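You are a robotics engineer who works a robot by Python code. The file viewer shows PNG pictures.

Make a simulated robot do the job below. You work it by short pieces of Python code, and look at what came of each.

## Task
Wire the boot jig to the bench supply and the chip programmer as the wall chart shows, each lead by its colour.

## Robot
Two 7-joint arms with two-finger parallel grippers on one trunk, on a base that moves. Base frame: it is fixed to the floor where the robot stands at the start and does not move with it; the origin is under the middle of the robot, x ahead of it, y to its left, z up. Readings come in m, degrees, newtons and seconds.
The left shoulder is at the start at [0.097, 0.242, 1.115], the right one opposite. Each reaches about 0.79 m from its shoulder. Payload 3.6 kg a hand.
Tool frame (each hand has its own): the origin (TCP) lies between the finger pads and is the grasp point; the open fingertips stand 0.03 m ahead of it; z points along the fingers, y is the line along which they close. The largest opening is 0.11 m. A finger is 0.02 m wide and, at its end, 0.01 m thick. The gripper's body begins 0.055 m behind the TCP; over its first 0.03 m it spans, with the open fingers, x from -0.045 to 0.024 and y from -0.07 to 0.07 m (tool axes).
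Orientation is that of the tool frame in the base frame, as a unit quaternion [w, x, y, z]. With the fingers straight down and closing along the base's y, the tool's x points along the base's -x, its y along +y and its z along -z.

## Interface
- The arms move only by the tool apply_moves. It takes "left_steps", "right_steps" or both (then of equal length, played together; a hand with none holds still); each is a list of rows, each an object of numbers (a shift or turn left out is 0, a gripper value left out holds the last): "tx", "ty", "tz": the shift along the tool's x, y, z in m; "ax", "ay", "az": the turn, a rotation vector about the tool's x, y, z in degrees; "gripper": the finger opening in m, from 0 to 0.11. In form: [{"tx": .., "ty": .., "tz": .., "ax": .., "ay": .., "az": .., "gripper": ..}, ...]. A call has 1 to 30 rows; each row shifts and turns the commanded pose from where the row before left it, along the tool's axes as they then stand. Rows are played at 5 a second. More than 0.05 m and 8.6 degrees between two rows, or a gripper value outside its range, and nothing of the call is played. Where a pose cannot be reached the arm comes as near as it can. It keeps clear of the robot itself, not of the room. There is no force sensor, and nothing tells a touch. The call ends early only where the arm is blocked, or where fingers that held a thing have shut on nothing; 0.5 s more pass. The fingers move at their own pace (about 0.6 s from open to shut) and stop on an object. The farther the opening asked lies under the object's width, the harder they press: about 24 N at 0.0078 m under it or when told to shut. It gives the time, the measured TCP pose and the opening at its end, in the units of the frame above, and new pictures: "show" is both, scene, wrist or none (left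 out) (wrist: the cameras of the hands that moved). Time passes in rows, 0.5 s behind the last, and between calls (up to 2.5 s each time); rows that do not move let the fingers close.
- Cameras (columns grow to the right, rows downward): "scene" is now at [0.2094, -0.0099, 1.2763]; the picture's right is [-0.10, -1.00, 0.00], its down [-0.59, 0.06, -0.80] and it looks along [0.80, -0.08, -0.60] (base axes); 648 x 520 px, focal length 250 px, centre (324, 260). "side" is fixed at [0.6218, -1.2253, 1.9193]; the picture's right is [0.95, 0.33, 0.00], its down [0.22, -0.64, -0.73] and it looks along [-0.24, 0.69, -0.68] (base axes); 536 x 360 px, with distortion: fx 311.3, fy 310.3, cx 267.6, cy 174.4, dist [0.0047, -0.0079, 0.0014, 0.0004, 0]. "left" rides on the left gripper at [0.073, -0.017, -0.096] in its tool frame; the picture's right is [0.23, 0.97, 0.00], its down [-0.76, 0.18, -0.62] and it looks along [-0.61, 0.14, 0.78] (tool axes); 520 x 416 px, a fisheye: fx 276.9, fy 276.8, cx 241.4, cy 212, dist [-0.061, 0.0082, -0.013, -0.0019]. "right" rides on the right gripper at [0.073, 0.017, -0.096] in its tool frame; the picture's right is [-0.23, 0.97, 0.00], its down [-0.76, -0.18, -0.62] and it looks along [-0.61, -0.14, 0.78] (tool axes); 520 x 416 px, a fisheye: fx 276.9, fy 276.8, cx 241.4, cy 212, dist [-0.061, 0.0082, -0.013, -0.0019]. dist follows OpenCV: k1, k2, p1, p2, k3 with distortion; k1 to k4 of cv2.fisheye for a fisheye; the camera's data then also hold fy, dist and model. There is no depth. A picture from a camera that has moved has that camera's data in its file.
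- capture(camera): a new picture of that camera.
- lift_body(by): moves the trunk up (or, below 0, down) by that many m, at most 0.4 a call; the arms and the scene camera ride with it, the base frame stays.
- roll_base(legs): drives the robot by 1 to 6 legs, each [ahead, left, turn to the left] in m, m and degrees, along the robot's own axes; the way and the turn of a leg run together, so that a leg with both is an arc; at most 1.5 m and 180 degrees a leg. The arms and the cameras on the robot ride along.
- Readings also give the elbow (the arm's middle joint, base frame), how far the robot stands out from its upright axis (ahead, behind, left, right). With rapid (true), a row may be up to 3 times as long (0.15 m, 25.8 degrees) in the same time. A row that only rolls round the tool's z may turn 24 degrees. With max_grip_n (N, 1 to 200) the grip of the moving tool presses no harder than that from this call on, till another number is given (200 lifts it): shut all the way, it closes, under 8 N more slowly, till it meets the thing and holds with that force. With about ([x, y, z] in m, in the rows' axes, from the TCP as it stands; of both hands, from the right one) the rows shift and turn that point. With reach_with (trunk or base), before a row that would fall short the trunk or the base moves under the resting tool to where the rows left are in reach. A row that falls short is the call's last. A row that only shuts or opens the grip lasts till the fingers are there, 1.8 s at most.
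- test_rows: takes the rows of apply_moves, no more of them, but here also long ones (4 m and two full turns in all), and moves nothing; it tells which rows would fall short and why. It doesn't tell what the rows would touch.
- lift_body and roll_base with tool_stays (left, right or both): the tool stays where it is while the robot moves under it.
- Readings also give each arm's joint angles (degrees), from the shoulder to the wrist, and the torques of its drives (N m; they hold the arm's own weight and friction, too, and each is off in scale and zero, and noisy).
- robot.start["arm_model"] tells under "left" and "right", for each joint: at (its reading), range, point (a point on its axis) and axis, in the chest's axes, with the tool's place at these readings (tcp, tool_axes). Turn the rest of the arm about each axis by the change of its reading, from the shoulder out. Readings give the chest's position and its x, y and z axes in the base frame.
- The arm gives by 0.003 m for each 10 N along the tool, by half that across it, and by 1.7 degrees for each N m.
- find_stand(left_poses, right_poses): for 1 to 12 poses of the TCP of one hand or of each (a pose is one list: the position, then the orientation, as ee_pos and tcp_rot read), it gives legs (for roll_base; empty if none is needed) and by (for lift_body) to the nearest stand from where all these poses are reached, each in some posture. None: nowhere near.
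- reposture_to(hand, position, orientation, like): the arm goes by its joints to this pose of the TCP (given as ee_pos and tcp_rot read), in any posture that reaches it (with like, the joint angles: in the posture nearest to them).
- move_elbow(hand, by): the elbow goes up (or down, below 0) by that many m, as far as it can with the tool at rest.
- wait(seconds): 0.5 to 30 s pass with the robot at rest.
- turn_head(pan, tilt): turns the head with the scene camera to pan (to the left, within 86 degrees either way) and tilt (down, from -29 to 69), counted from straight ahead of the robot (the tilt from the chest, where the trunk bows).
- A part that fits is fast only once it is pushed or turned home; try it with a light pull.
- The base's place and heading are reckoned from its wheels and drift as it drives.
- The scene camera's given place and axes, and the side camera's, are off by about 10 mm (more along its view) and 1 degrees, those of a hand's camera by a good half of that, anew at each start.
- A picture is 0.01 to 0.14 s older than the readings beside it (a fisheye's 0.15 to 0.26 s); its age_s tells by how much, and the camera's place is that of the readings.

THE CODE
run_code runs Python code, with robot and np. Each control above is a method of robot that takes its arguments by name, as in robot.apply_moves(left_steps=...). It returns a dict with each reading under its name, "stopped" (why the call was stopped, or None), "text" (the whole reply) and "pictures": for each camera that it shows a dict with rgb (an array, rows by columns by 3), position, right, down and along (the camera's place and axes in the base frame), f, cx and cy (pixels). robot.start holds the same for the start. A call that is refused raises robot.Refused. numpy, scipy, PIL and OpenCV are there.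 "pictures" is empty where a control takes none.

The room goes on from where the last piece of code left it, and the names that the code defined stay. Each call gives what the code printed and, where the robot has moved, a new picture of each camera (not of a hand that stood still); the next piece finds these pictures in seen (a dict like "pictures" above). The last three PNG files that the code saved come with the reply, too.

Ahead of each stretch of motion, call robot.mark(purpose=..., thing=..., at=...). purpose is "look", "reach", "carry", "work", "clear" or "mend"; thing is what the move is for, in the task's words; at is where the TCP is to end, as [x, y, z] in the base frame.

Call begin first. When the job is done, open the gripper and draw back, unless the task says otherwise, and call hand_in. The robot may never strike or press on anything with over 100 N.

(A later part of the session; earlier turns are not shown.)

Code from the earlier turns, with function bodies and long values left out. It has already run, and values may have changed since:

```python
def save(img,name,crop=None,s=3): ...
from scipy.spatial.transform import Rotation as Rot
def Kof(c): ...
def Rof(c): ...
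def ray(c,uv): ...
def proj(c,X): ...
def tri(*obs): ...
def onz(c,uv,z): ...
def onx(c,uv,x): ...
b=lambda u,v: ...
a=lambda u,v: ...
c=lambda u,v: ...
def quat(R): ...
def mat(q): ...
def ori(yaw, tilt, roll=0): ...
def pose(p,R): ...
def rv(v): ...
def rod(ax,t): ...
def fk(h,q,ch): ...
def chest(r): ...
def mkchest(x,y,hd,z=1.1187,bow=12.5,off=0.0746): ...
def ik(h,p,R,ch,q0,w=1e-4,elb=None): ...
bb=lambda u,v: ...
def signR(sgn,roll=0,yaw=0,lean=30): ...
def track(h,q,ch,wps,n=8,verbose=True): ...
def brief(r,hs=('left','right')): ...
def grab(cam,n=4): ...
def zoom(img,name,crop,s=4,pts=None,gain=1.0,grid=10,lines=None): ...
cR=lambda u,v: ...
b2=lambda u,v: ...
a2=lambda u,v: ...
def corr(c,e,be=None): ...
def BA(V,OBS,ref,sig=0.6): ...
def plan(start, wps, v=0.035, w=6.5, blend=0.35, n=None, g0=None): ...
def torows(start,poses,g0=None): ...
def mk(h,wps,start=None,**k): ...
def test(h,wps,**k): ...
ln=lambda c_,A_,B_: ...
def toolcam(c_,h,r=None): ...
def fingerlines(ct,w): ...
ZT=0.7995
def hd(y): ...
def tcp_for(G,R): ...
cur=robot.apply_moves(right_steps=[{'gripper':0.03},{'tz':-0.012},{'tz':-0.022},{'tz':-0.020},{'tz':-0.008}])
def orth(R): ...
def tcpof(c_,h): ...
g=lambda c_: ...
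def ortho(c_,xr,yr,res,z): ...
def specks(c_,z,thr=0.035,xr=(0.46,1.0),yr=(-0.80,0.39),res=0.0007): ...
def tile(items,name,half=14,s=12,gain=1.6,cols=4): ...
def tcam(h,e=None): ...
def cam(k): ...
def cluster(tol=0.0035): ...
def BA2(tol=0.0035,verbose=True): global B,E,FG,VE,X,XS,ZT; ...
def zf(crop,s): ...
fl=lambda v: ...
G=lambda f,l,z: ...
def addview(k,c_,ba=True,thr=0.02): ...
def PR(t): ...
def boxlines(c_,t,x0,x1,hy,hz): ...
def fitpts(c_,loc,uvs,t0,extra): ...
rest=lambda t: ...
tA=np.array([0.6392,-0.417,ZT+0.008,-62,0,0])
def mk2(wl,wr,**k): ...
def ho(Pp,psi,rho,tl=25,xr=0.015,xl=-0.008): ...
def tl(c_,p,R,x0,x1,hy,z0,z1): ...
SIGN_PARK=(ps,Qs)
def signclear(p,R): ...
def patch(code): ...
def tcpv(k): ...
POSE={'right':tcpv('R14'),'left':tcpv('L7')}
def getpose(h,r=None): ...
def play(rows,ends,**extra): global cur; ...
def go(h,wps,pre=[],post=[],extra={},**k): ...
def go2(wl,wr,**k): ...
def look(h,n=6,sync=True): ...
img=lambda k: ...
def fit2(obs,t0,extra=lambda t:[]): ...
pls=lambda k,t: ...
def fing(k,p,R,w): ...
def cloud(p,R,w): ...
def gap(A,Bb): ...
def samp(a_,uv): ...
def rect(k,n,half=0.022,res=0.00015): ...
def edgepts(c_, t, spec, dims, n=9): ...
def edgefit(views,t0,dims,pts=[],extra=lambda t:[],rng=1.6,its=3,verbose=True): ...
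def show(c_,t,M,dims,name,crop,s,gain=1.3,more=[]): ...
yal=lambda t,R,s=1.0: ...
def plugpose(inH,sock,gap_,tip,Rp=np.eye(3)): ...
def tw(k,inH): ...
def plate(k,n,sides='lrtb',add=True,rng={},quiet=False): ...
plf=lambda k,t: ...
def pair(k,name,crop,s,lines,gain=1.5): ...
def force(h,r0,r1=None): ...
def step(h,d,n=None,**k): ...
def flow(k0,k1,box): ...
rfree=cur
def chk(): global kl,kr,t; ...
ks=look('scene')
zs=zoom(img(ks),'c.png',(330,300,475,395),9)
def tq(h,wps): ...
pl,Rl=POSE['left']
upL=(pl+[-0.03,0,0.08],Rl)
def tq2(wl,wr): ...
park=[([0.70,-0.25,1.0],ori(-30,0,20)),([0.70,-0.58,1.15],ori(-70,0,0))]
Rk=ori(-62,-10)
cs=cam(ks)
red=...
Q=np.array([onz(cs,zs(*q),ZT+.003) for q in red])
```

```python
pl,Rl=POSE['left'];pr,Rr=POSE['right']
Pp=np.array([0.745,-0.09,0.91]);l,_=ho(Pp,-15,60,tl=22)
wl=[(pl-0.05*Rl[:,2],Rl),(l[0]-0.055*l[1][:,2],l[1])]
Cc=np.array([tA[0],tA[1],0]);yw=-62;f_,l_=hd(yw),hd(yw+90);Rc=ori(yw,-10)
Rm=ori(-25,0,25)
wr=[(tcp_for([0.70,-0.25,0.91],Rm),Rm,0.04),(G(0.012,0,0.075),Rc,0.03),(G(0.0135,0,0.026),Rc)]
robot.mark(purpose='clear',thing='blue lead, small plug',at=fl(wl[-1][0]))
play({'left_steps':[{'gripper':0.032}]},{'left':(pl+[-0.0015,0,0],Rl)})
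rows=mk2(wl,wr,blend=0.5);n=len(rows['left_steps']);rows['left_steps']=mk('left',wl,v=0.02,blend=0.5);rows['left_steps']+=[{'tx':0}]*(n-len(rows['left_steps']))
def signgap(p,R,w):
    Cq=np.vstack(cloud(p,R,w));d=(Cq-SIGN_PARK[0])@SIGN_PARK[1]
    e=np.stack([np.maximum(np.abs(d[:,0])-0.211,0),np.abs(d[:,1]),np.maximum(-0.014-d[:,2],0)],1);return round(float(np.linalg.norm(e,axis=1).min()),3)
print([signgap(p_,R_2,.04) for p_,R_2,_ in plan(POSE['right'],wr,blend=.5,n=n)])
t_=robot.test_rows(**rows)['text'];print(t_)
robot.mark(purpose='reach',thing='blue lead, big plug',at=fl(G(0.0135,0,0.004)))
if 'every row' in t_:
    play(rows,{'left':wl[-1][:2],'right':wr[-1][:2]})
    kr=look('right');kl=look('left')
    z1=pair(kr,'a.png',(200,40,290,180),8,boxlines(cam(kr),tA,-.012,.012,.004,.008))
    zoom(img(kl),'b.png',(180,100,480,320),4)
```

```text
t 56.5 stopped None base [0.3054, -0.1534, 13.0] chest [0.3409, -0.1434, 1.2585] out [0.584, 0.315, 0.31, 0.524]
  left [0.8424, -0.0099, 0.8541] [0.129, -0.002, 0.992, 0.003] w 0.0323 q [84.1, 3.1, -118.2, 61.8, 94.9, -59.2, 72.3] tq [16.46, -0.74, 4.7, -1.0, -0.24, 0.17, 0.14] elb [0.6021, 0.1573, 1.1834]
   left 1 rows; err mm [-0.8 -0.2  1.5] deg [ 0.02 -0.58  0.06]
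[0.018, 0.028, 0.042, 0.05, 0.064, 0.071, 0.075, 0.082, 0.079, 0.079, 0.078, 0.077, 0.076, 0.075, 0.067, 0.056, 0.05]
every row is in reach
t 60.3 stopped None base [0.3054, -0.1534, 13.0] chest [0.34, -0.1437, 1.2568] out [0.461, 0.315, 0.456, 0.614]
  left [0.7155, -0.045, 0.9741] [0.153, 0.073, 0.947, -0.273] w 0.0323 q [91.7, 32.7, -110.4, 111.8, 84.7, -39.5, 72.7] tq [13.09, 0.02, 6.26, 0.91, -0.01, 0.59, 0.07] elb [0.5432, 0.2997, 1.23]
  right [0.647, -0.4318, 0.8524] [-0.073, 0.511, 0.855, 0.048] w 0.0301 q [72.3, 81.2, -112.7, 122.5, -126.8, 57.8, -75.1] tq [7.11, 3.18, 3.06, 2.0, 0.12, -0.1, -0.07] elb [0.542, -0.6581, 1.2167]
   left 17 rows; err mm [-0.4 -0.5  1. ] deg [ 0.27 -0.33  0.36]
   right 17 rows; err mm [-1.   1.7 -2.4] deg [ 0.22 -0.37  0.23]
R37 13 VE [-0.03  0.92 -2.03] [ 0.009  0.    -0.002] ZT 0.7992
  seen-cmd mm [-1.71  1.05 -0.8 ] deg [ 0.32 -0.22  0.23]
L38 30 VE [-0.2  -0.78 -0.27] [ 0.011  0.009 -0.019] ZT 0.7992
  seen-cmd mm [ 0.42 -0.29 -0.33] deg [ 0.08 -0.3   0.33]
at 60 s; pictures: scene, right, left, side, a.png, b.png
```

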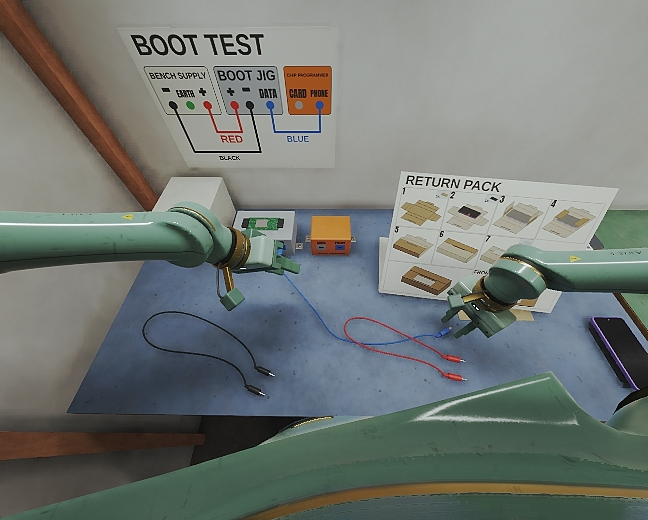

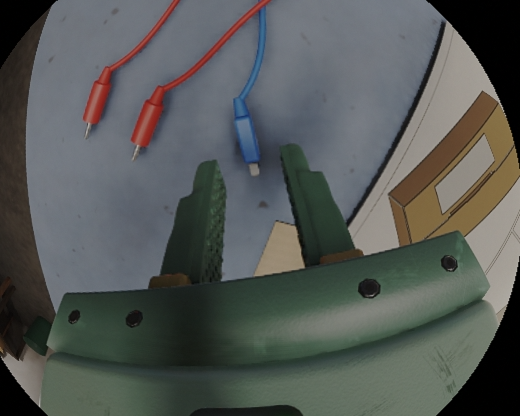

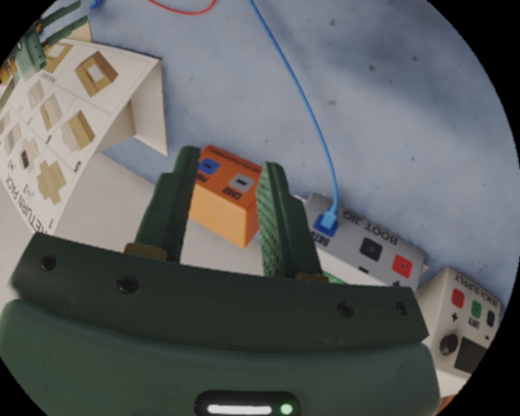

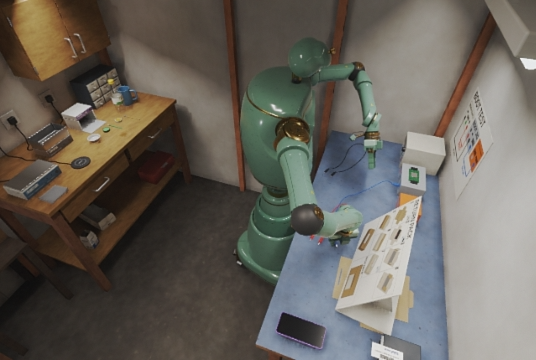

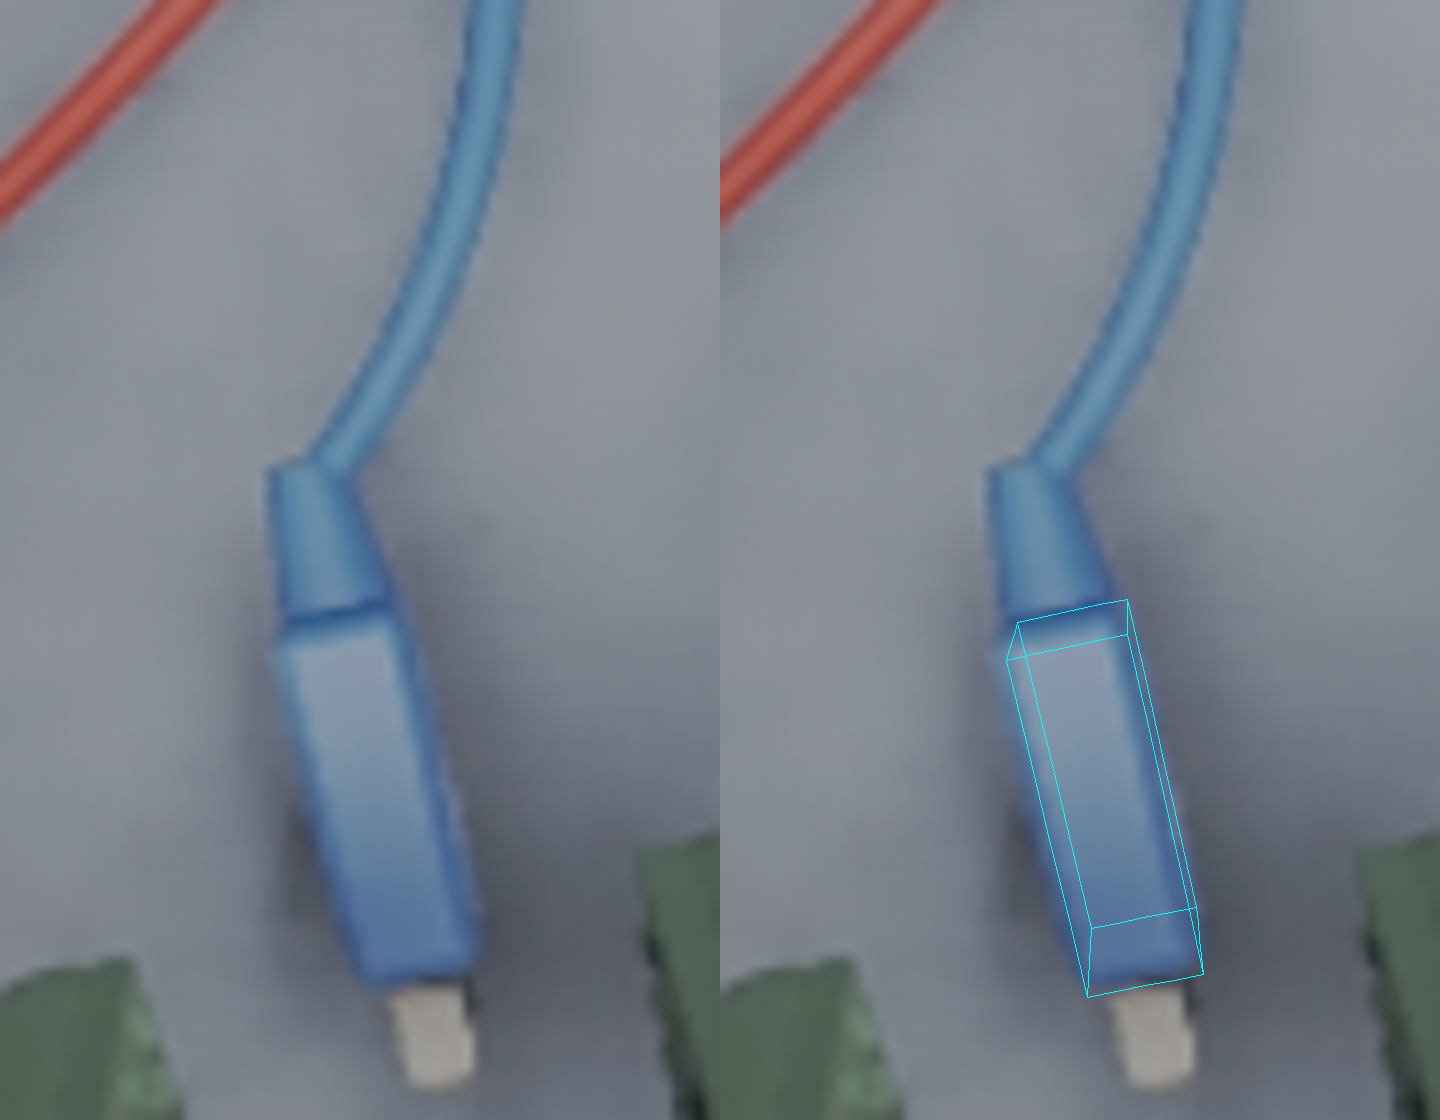

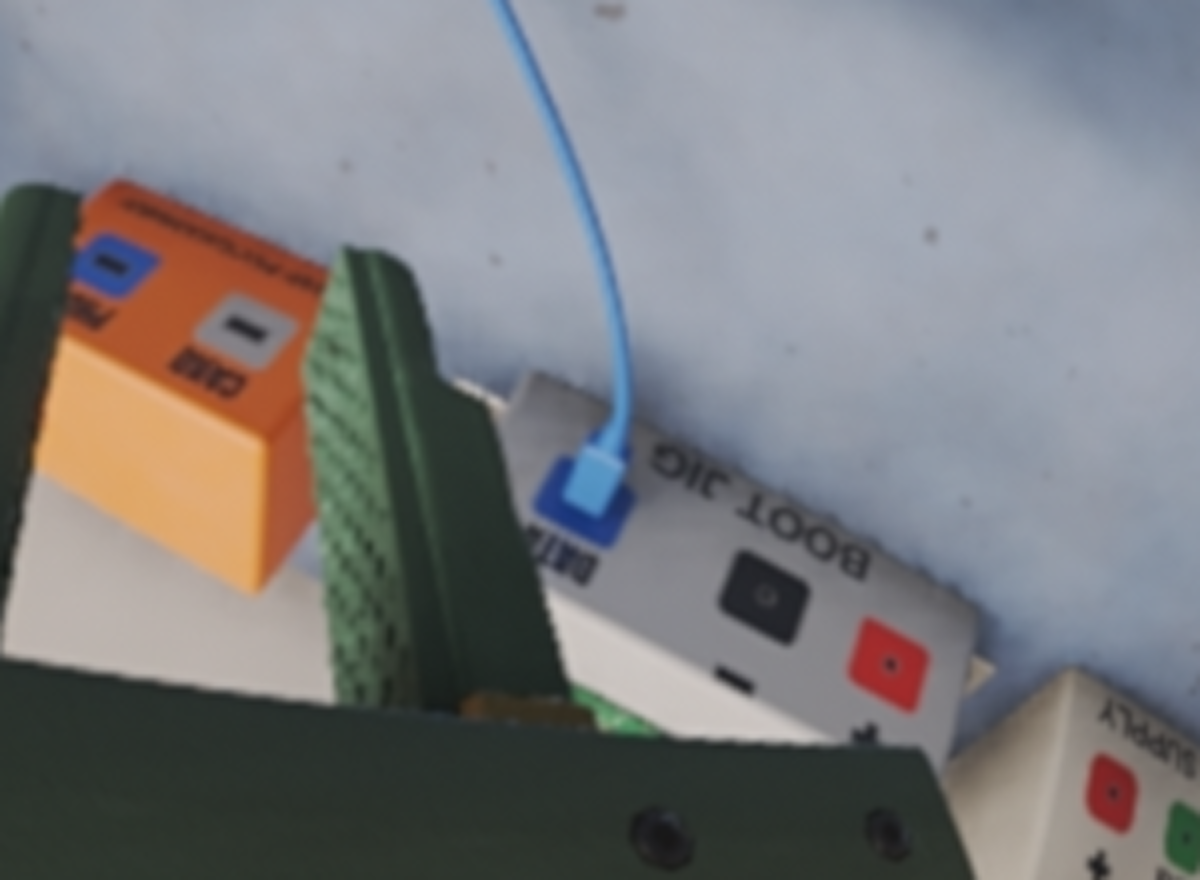

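```python
for n in('card','jigP','jigM','supP'): plate(kl,n,quiet=True)
plate(kl,'phone','ltb',rng=dict(t=(0,.008)))
BA2(0.0025,False);POSE['left']=tcpv(kl);POSE['right']=tcpv(kr)
locA=[[-.012,-.004,.008],[-.012,.004,.008],[.012,-.004,.008],[.012,.004,.008],[-.023,0,0]]
t,res=fit2([(cam(kr),locA,[z1(*q) for q in[(278,638),(402,611),(362,988),(478,968),(310,458)]])],tA,lambda t:[1e4*(t[2]-ZT-.008),t[4],t[5]]);print(t,res);tA=t
print('tip',PR(t).T@(onz(cam(kr),z1(442,1088),ZT+.0135)-t[:3]))
Cc=np.array([t[0],t[1],0]);yw=t[3];f_,l_=hd(yw),hd(yw+90);Rc=ori(yw,-10)
robot.mark(purpose='reach',thing='blue lead, big plug',at=fl(G(0.0125,0,0.004)))
go('right',[(G(0.0125,0,0.004),Rc)],n=4,post=[{'gripper':0.0}])
ka=look('right');p,R=POSE['right'];inR=(R.T@(t[:3]-p),R.T@PR(t));print(inR)
robot.mark(purpose='carry',thing='blue lead, big plug (passed to the left hand to turn it flat)',at=[0.76,-0.115,0.925])
go('right',[(p+[0.004,0.008,0.025],R)],n=4)
kr=look('right');print('slip',flow(ka,kr,(228,95,262,180)))
zoom(img(ka),'a.png',(190,60,300,200),6,gain=1.4);zoom(img(kr),'b.png',(190,60,300,200),6,gain=1.4)
```

```text
L38 phone {'l': -0.38, 't': -0.46, 'b': 0.13} [ 0.   -0.38 -0.3 ]
[  0.6385  -0.4162   0.8072 -62.4425  -0.2518   0.0291] [ 0.4  0.6  0.1  0.9 -0.2 -0.9 -0.2 -1.1 -0.   0.4  0.1 -0.3  0. ]
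tip [ 0.0217 -0.0003  0.0054]
t 62.0 stopped None base [0.3054, -0.1534, 13.0] chest [0.3399, -0.1437, 1.2566] out [0.461, 0.315, 0.456, 0.611]
  right [0.6467, -0.432, 0.8326] [-0.074, 0.52, 0.85, 0.042] w 0.0081 q [73.8, 78.1, -117.5, 119.2, -126.8, 54.1, -71.9] tq [8.3, 2.71, 3.13, 2.08, 0.3, -0.05, -0.09] elb [0.5561, -0.6516, 1.2122]
   right 5 rows; err mm [-0.  -0.1 -0.2] deg [-0.36  0.17 -0.44]
R39 13 VE [-0.28 -0.19 -0.07] [ 0.013  0.005 -0.014] ZT 0.7992
  seen-cmd mm [ 0.92 -1.22 -1.1 ] deg [-0.31  0.09 -0.25]
(array([ 0.0148, -0.0002,  0.0273]), array([[-0.9847,  0.0051,  0.1739],
       [ 0.0044,  1.    , -0.0044],
       [-0.1739, -0.0036, -0.9848]]))
t 63.2 stopped None base [0.3054, -0.1534, 13.0] chest [0.34, -0.1437, 1.2566] out [0.461, 0.315, 0.456, 0.613]
  right [0.6536, -0.4252, 0.8578] [-0.074, 0.52, 0.85, 0.043] w 0.0081 q [76.5, 79.6, -115.7, 122.6, -126.5, 59.3, -73.1] tq [8.04, 1.78, 2.9, 2.01, 0.27, -0.04, -0.05] elb [0.5523, -0.6546, 1.2198]
   right 4 rows; err mm [ 1.9 -0.1  1.1] deg [ 0.05  0.02 -0.2 ]
R40 14 VE [ 0.57 -0.79  0.77] [ 0.012  0.037 -0.009] ZT 0.7992
  seen-cmd mm [ 0.68 -0.67 -1.33] deg [ 0.06  0.07 -0.05]
slip [-0.25  0.03]
at 63 s; pictures: scene, right, side, a.png, b.png
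```

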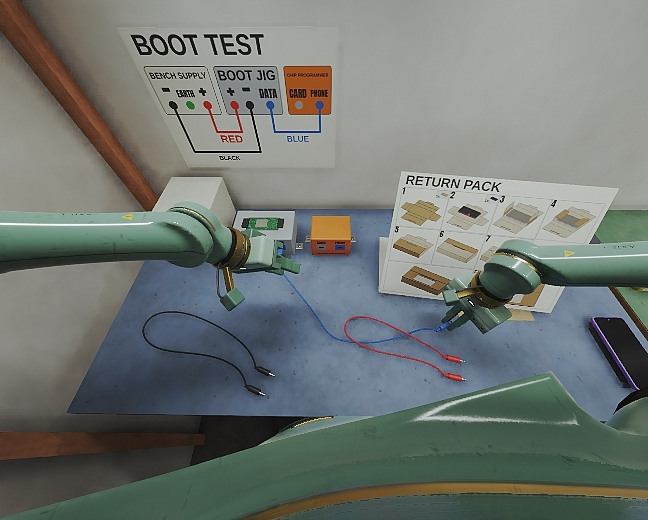

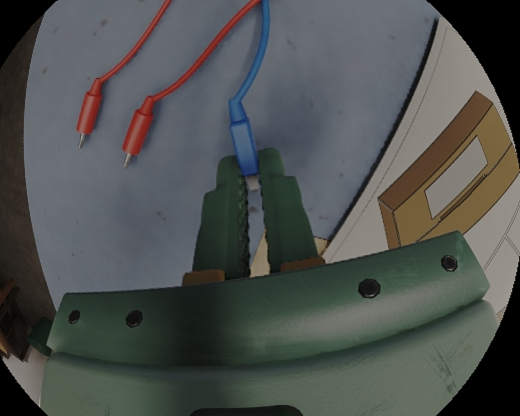

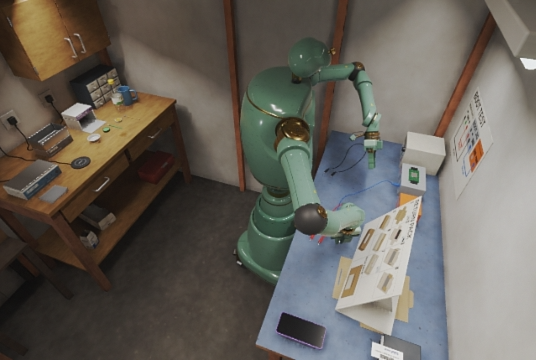

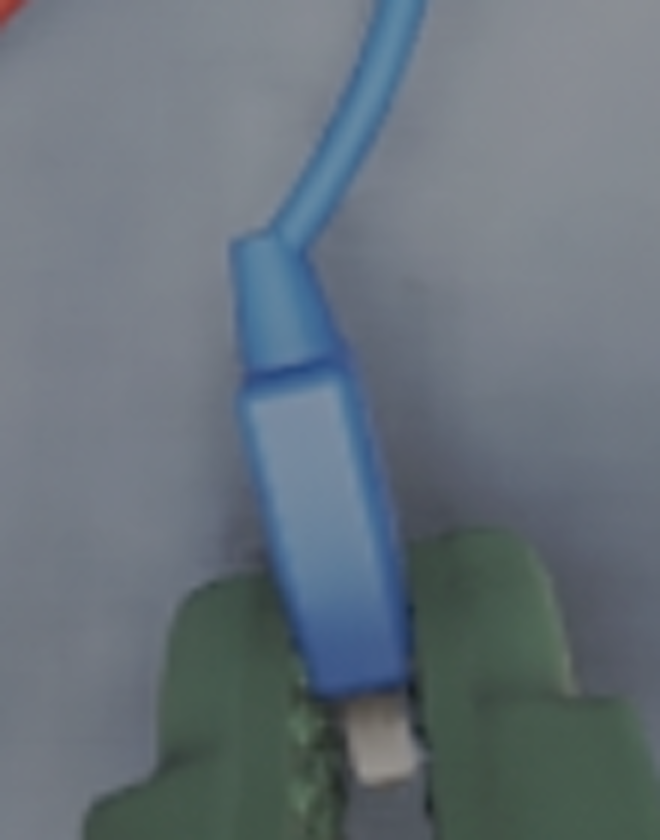

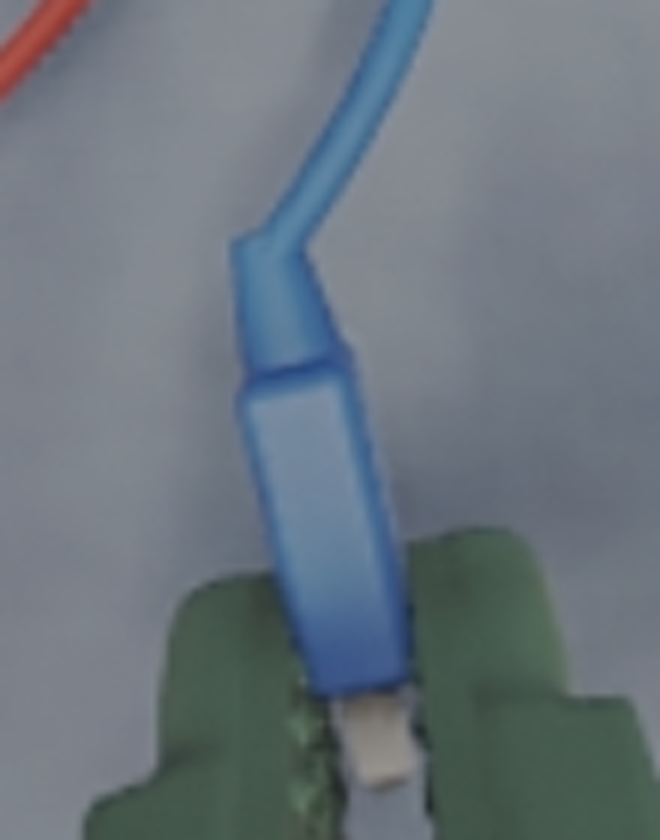

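```python
def hold(inH,c0,Rp): R=Rp@inH[1].T;return np.array(c0)-R@inH[0],R
E3=lambda a_,b_,c_:PR([0,0,0,a_,b_,c_])
wr=[hold(inR,[0.675,-0.35,0.855],E3(-55,0,6)),hold(inR,[0.715,-0.235,0.885],E3(-38,0,25)),hold(inR,Pp,E3(-15,0,60))]
ps_=plan(POSE['right'],wr,v=0.028,w=5,blend=.5)
print([signgap(p_,R_2,.008) for p_,R_2,_ in ps_]);print([min(gap(cloud(p_,R_2,.008),cloud(*POSE['left'],.032))) for p_,R_2,_ in ps_[-6:]])
t_=robot.test_rows(right_steps=mk('right',wr,v=0.028,w=5,blend=.5))['text'];print(t_)
if 'every row' in t_ and min(signgap(p_,R_2,.008) for p_,R_2,_ in ps_)>0.015:
    go('right',wr,v=0.028,w=5,blend=.5)
    kr=look('right');kl=look('left');print('slip',flow(ka,kr,(228,95,262,180)))
    t=tw(kr,inR);plA=lambda k,t:boxlines(cam(k),t,-.012,.012,.004,.008)+boxlines(cam(k),t,.012,.022,.00225,.006)
    z1=pair(kr,'a.png',(210,70,290,200),8,plA(kr,t));u,v=proj(cam(kl),t[:3]);z2=pair(kl,'b.png',(u-35,v-35,u+35,v+35),10,plA(kl,t),gain=1.1)
```

```text
[0.054, 0.054, 0.052, 0.049, 0.048, 0.047, 0.046, 0.05, 0.055, 0.058, 0.056, 0.051, 0.051, 0.054, 0.054, 0.051, 0.048, 0.046]
[0.0877, 0.0731, 0.0594, 0.0474, 0.0409, 0.0382]
every row is in reach
t 67.3 stopped None base [0.3054, -0.1534, 13.0] chest [0.3399, -0.1437, 1.2573] out [0.479, 0.315, 0.456, 0.513]
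  right [0.7577, -0.1136, 0.9248] [-0.01, 0.071, 0.862, 0.502] w 0.0081 q [66.0, 45.7, -96.6, 102.6, -75.3, 14.5, -138.1] tq [15.41, 1.47, 4.37, 2.65, 0.18, -0.38, -0.02] elb [0.658, -0.5314, 1.1396]
   right 18 rows; err mm [-0.5  1.6  2.4] deg [-0.04 -0.16 -0.03]
R41 23 VE [-0.11  0.09 -0.86] [ 0.009 -0.049 -0.035] ZT 0.7992
  seen-cmd mm [-0.71  1.21  1.1 ] deg [ 0.08 -0.07 -0.01]
L42 27 VE [-0.13 -0.76 -0.31] [ 0.029 -0.006 -0.008] ZT 0.7993
  seen-cmd mm [-0.04  0.1  -0.05] deg [-0.02  0.01 -0.03]
slip [ 4.67 -0.82]
at 67 s; pictures: scene, right, side, a.png, b.png
```

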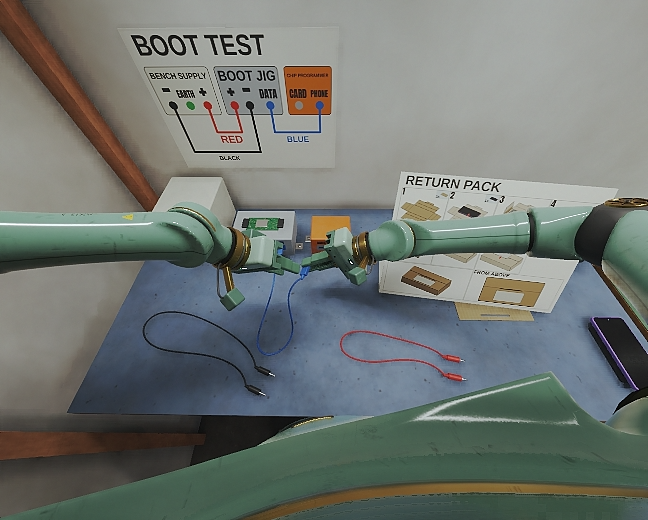

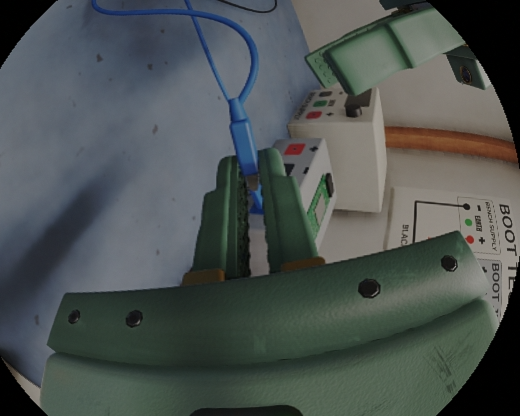

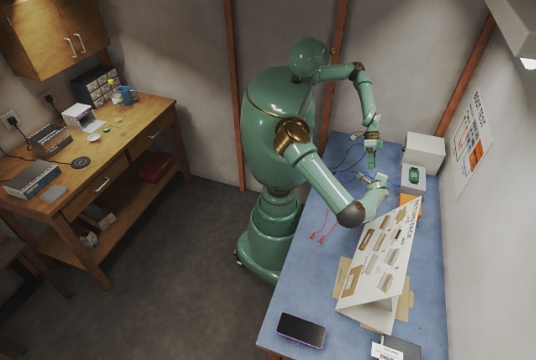

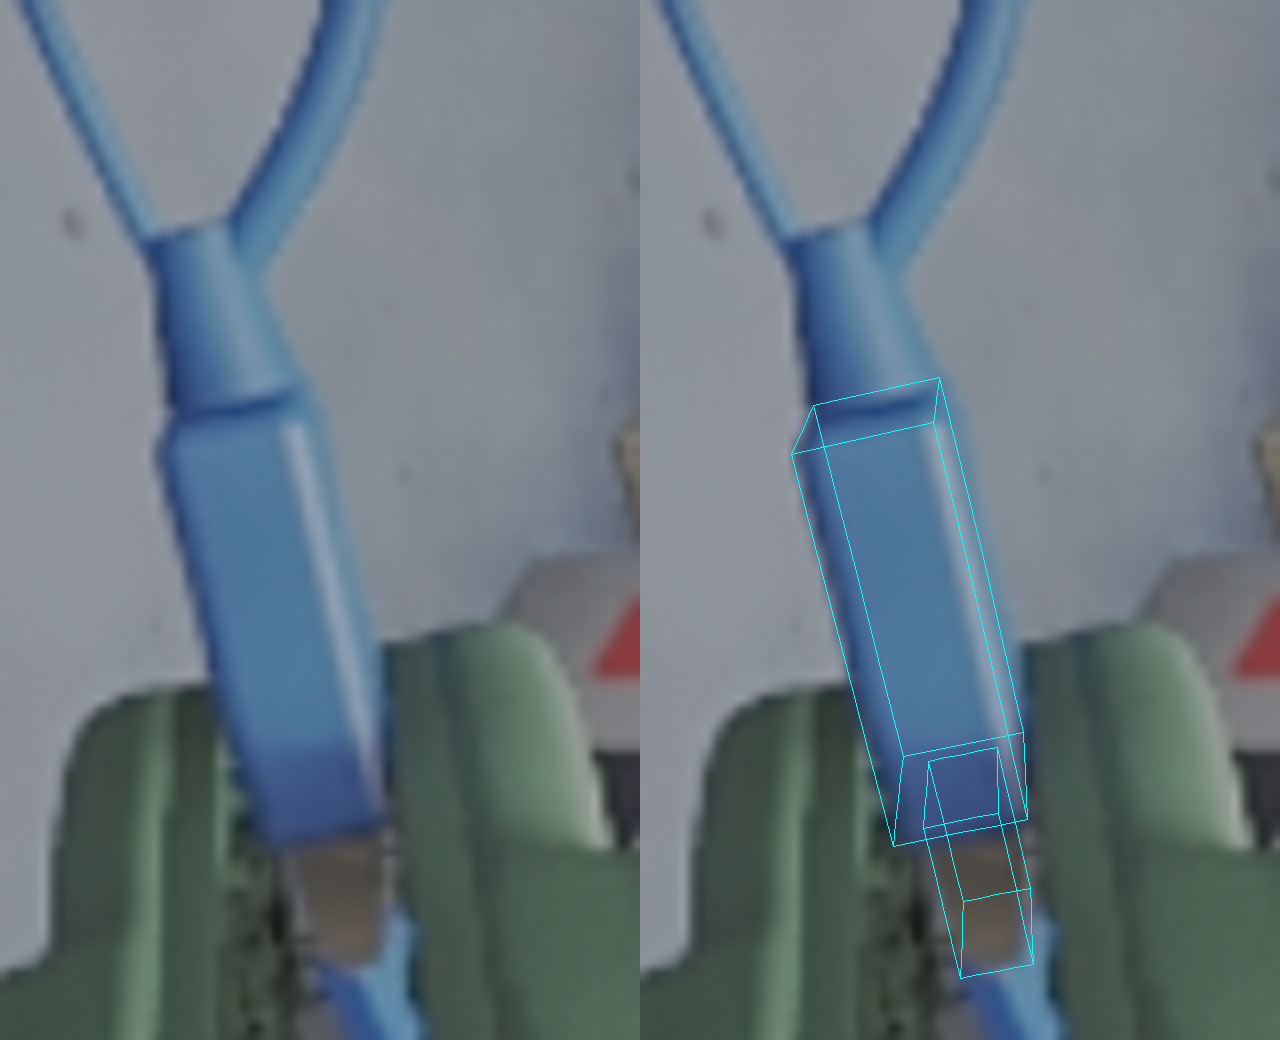

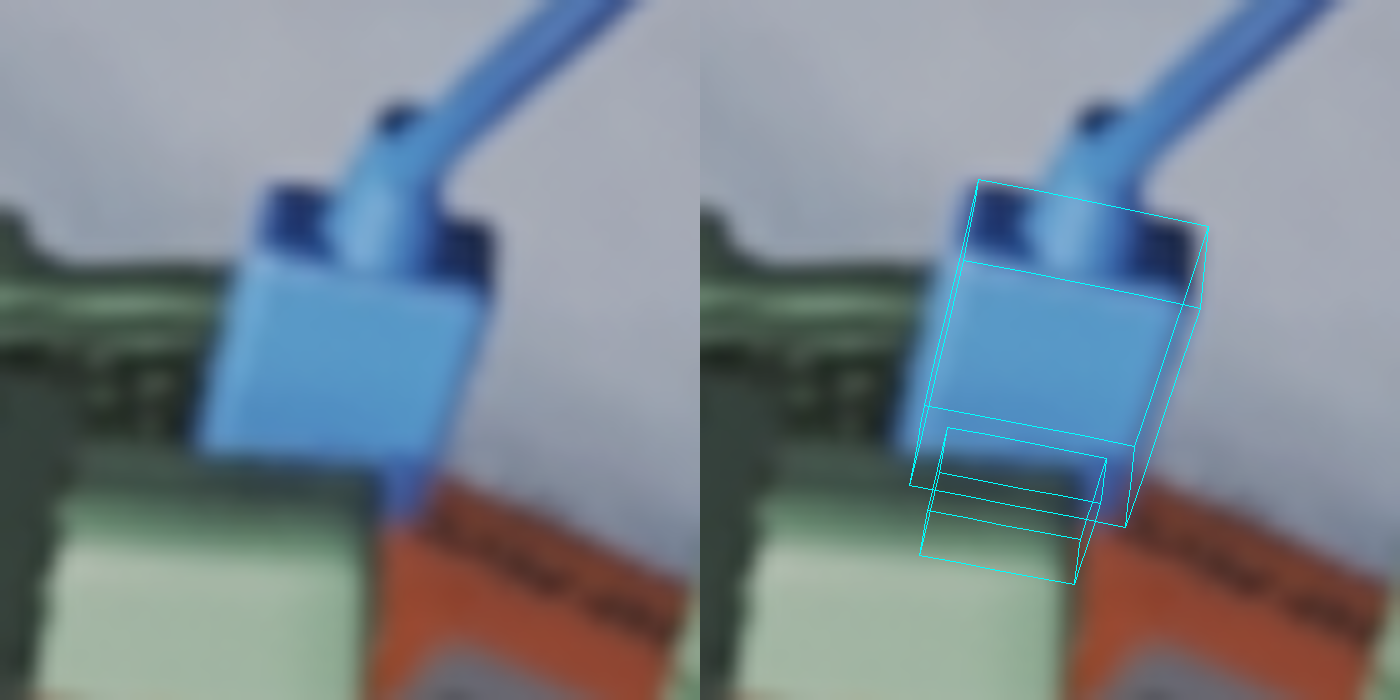

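```python
pr,Rr=POSE['right']
obs=[(cam(kr),locA,[z1(*q) for q in [(160,438),(305,410),(264,850),(386,826),(190,232)]]),
     (cam(kl),[[-.012,-.004,.008],[-.012,-.004,-.008],[-.012,.004,.008],[-.012,.004,-.008],[.012,.004,-.008]],[z2(*q) for q in [(267,179),(498,226),(250,252),(491,300),(418,528)]])]
t,res=fit2(obs,t,lambda t:list(100*np.cross(PR(t)[:,1],Rr[:,1])));print(t,res);tA=t
Fp=PR(t)@Rot.from_euler('x',-90,degrees=True).as_matrix()
Rl=Fp@ori(0,21);pgl=t[:3]+Fp@[-0.0098,0,0]-Rl@[0,0,0.017]
gp=gap(cloud(pgl,Rl,.016),cloud(pr,Rr,.008));print(gp,gap(cloud(pgl,Rl,.032),cloud(pr,Rr,.008)))
wl=[(pgl-0.028*Rl[:,2],Rl),(pgl,Rl)]
robot.mark(purpose='reach',thing='blue lead, big plug (from the right hand)',at=fl(pgl))
if gp[0]>0.0012:
    go('left',wl,v=0.017,w=8)
    kr=look('right');kl=look('left')
    z1=zoom(img(kr),'a.png',(190,60,330,200),8,gain=1.3,lines=plA(kr,t))
    z2=pair(kl,'b.png',(180,140,270,240),8,plA(kl,t),gain=1.2)
    print(gap(cloud(*POSE['left'],.016),cloud(*POSE['right'],.008)),POSE['left'][1].T@(t[:3]-POSE['left'][0]))
```

```text
[  0.7438  -0.0893   0.912  -15.7565  -0.1296  59.7727] [-0.3  1.1 -0.5  0.6 -0.9 -0.7  0.9 -1.1  0.2 -0.4 -0.  -0.2 -0.1 -0.1  0.2  0.7 -0.2  0.8 -0.7 -0.3  0.1 -0.1  0. ]
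[0.0027, 0.0579, 0.0593, 0.0351] [0.0042, 0.05, 0.0593, 0.0351]
t 69.0 stopped None base [0.3054, -0.1534, 13.0] chest [0.3399, -0.1437, 1.2573] out [0.479, 0.315, 0.415, 0.513]
  left [0.7293, -0.0776, 0.9264] [0.141, 0.085, 0.947, -0.277] w 0.0323 q [85.4, 24.7, -110.7, 101.6, 83.9, -36.7, 68.3] tq [13.03, 0.52, 6.22, 1.61, -0.02, 0.56, 0.14] elb [0.5629, 0.2629, 1.1942]
   left 6 rows; err mm [-1.3 -0.4  0.7] deg [ 0.17 -0.15 -0.13]
R43 13 VE [ 1.09  0.4  -0.55] [-0.007  0.01  -0.019] ZT 0.7992
  seen-cmd mm [0.5  0.57 0.52] deg [ 0.02 -0.04 -0.02]
L44 23 VE [-0.44 -0.89  1.04] [ 0.033 -0.03  -0.024] ZT 0.7992
  seen-cmd mm [-0.85 -0.27  0.26] deg [ 0.14 -0.2  -0.14]
[0.0031, 0.0571, 0.0589, 0.0346] [-0.0098  0.0006  0.0208]
at 69 s; pictures: scene, left, side, a.png, b.png
```

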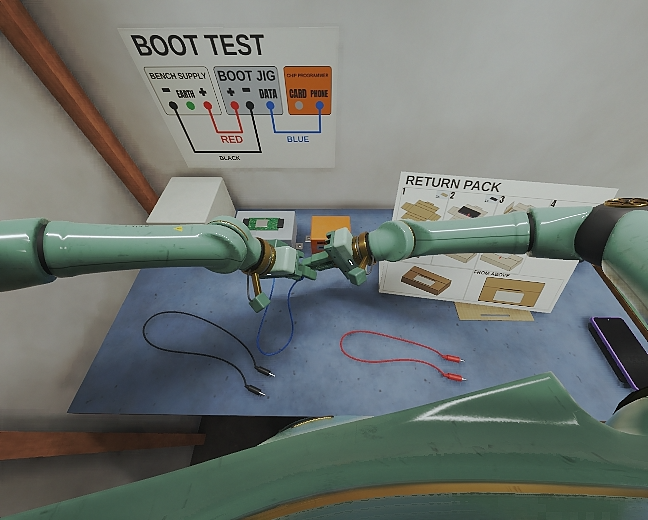

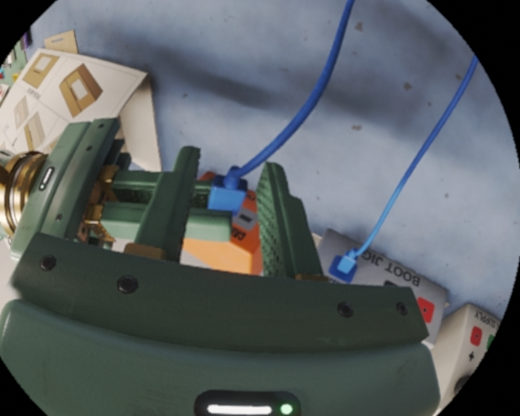

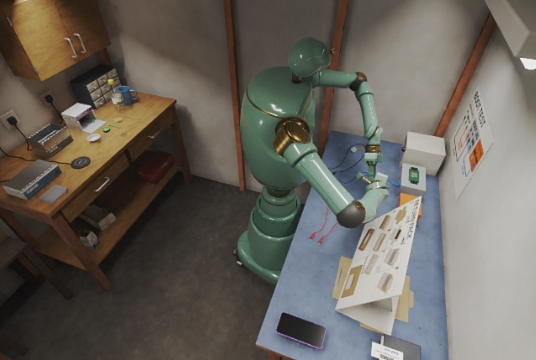

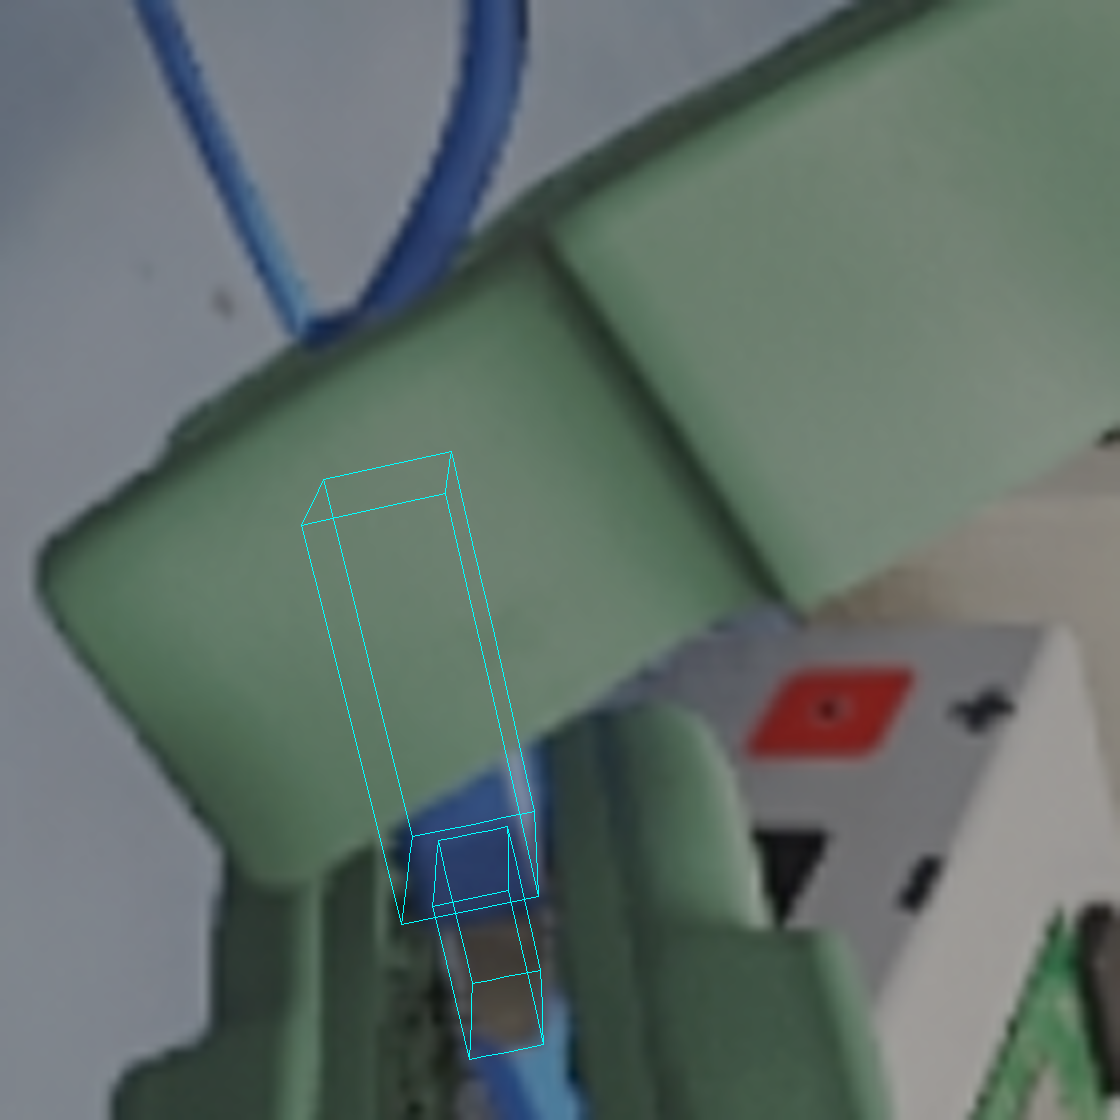

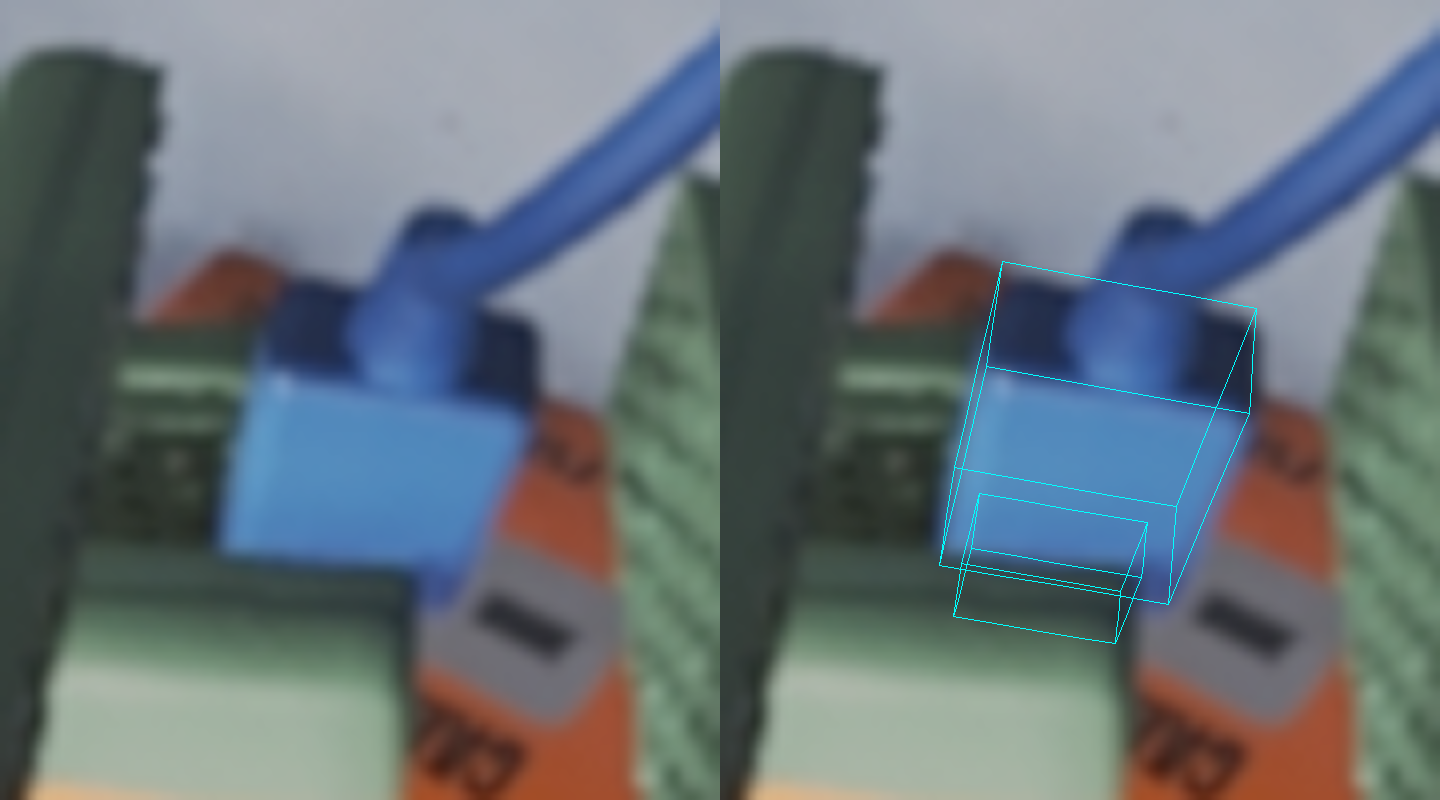

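```python
pl,Rl=POSE['left']
go('left',[(pl+0.0007*Rl[:,1]+0.001*Fp[:,0],Rl)],n=1,post=[{'gripper':0.0}])
if 0.014<cur['left_width']<0.018:
    pr,Rr=POSE['right'];pe=pr-0.038*Rr[:,2]+0.010*Fp[:,0]+[0,0,-0.006];print(signgap(pe,Rr,.05))
    robot.mark(purpose='clear',thing='blue lead, big plug',at=fl(pe))
    go('right',[(pe,Rr)],pre=[{'gripper':0.05}],v=0.02)
    kr=look('right');kl=look('left')
    u,v=proj(cam(kr),t[:3]);z1=pair(kr,'a.png',(u-25,v-35,u+25,v+50),14,plA(kr,t))
    z2=pair(kl,'b.png',(195,155,260,235),11,plA(kl,t),gain=1.3)
```

```text
t 69.7 stopped None base [0.3054, -0.1534, 13.0] chest [0.3399, -0.1437, 1.2573] out [0.479, 0.315, 0.415, 0.513]
  left [0.7314, -0.0776, 0.926] [0.141, 0.085, 0.947, -0.277] w 0.0162 q [85.3, 24.6, -110.7, 101.3, 84.2, -36.7, 68.0] tq [13.38, -0.12, 6.52, 1.65, 0.01, 0.67, 0.13] elb [0.5649, 0.2606, 1.1947]
   left 2 rows; err mm [ 0.5 -0.4  0.4] deg [0.03 0.05 0.  ]
0.036
t 71.1 stopped None base [0.3054, -0.1533, 13.0] chest [0.3398, -0.1438, 1.2573] out [0.479, 0.315, 0.415, 0.533]
  right [0.7644, -0.1474, 0.9377] [-0.013, 0.069, 0.862, 0.501] w 0.0499 q [62.9, 51.5, -90.4, 104.5, -71.1, 21.0, -147.5] tq [13.76, 1.52, 4.71, 1.89, 0.46, -0.19, -0.05] elb [0.641, -0.5559, 1.1389]
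   right 4 rows; err mm [-1.2  1.8  0.9] deg [-0.22  0.14  0.38]
R45 15 VE [ 0.75 -1.61  0.22] [0.029 0.007 0.021] ZT 0.7991
  seen-cmd mm [-0.96  3.11 -0.73] deg [-0.13  0.01  0.29]
L46 22 VE [ 0.17 -1.24  1.07] [-0.005  0.031 -0.05 ] ZT 0.7991
  seen-cmd mm [-0.15  0.   -0.22] deg [-0.1  -0.02 -0.08]
at 71 s; pictures: scene, right, left, side, a.png, b.png
```

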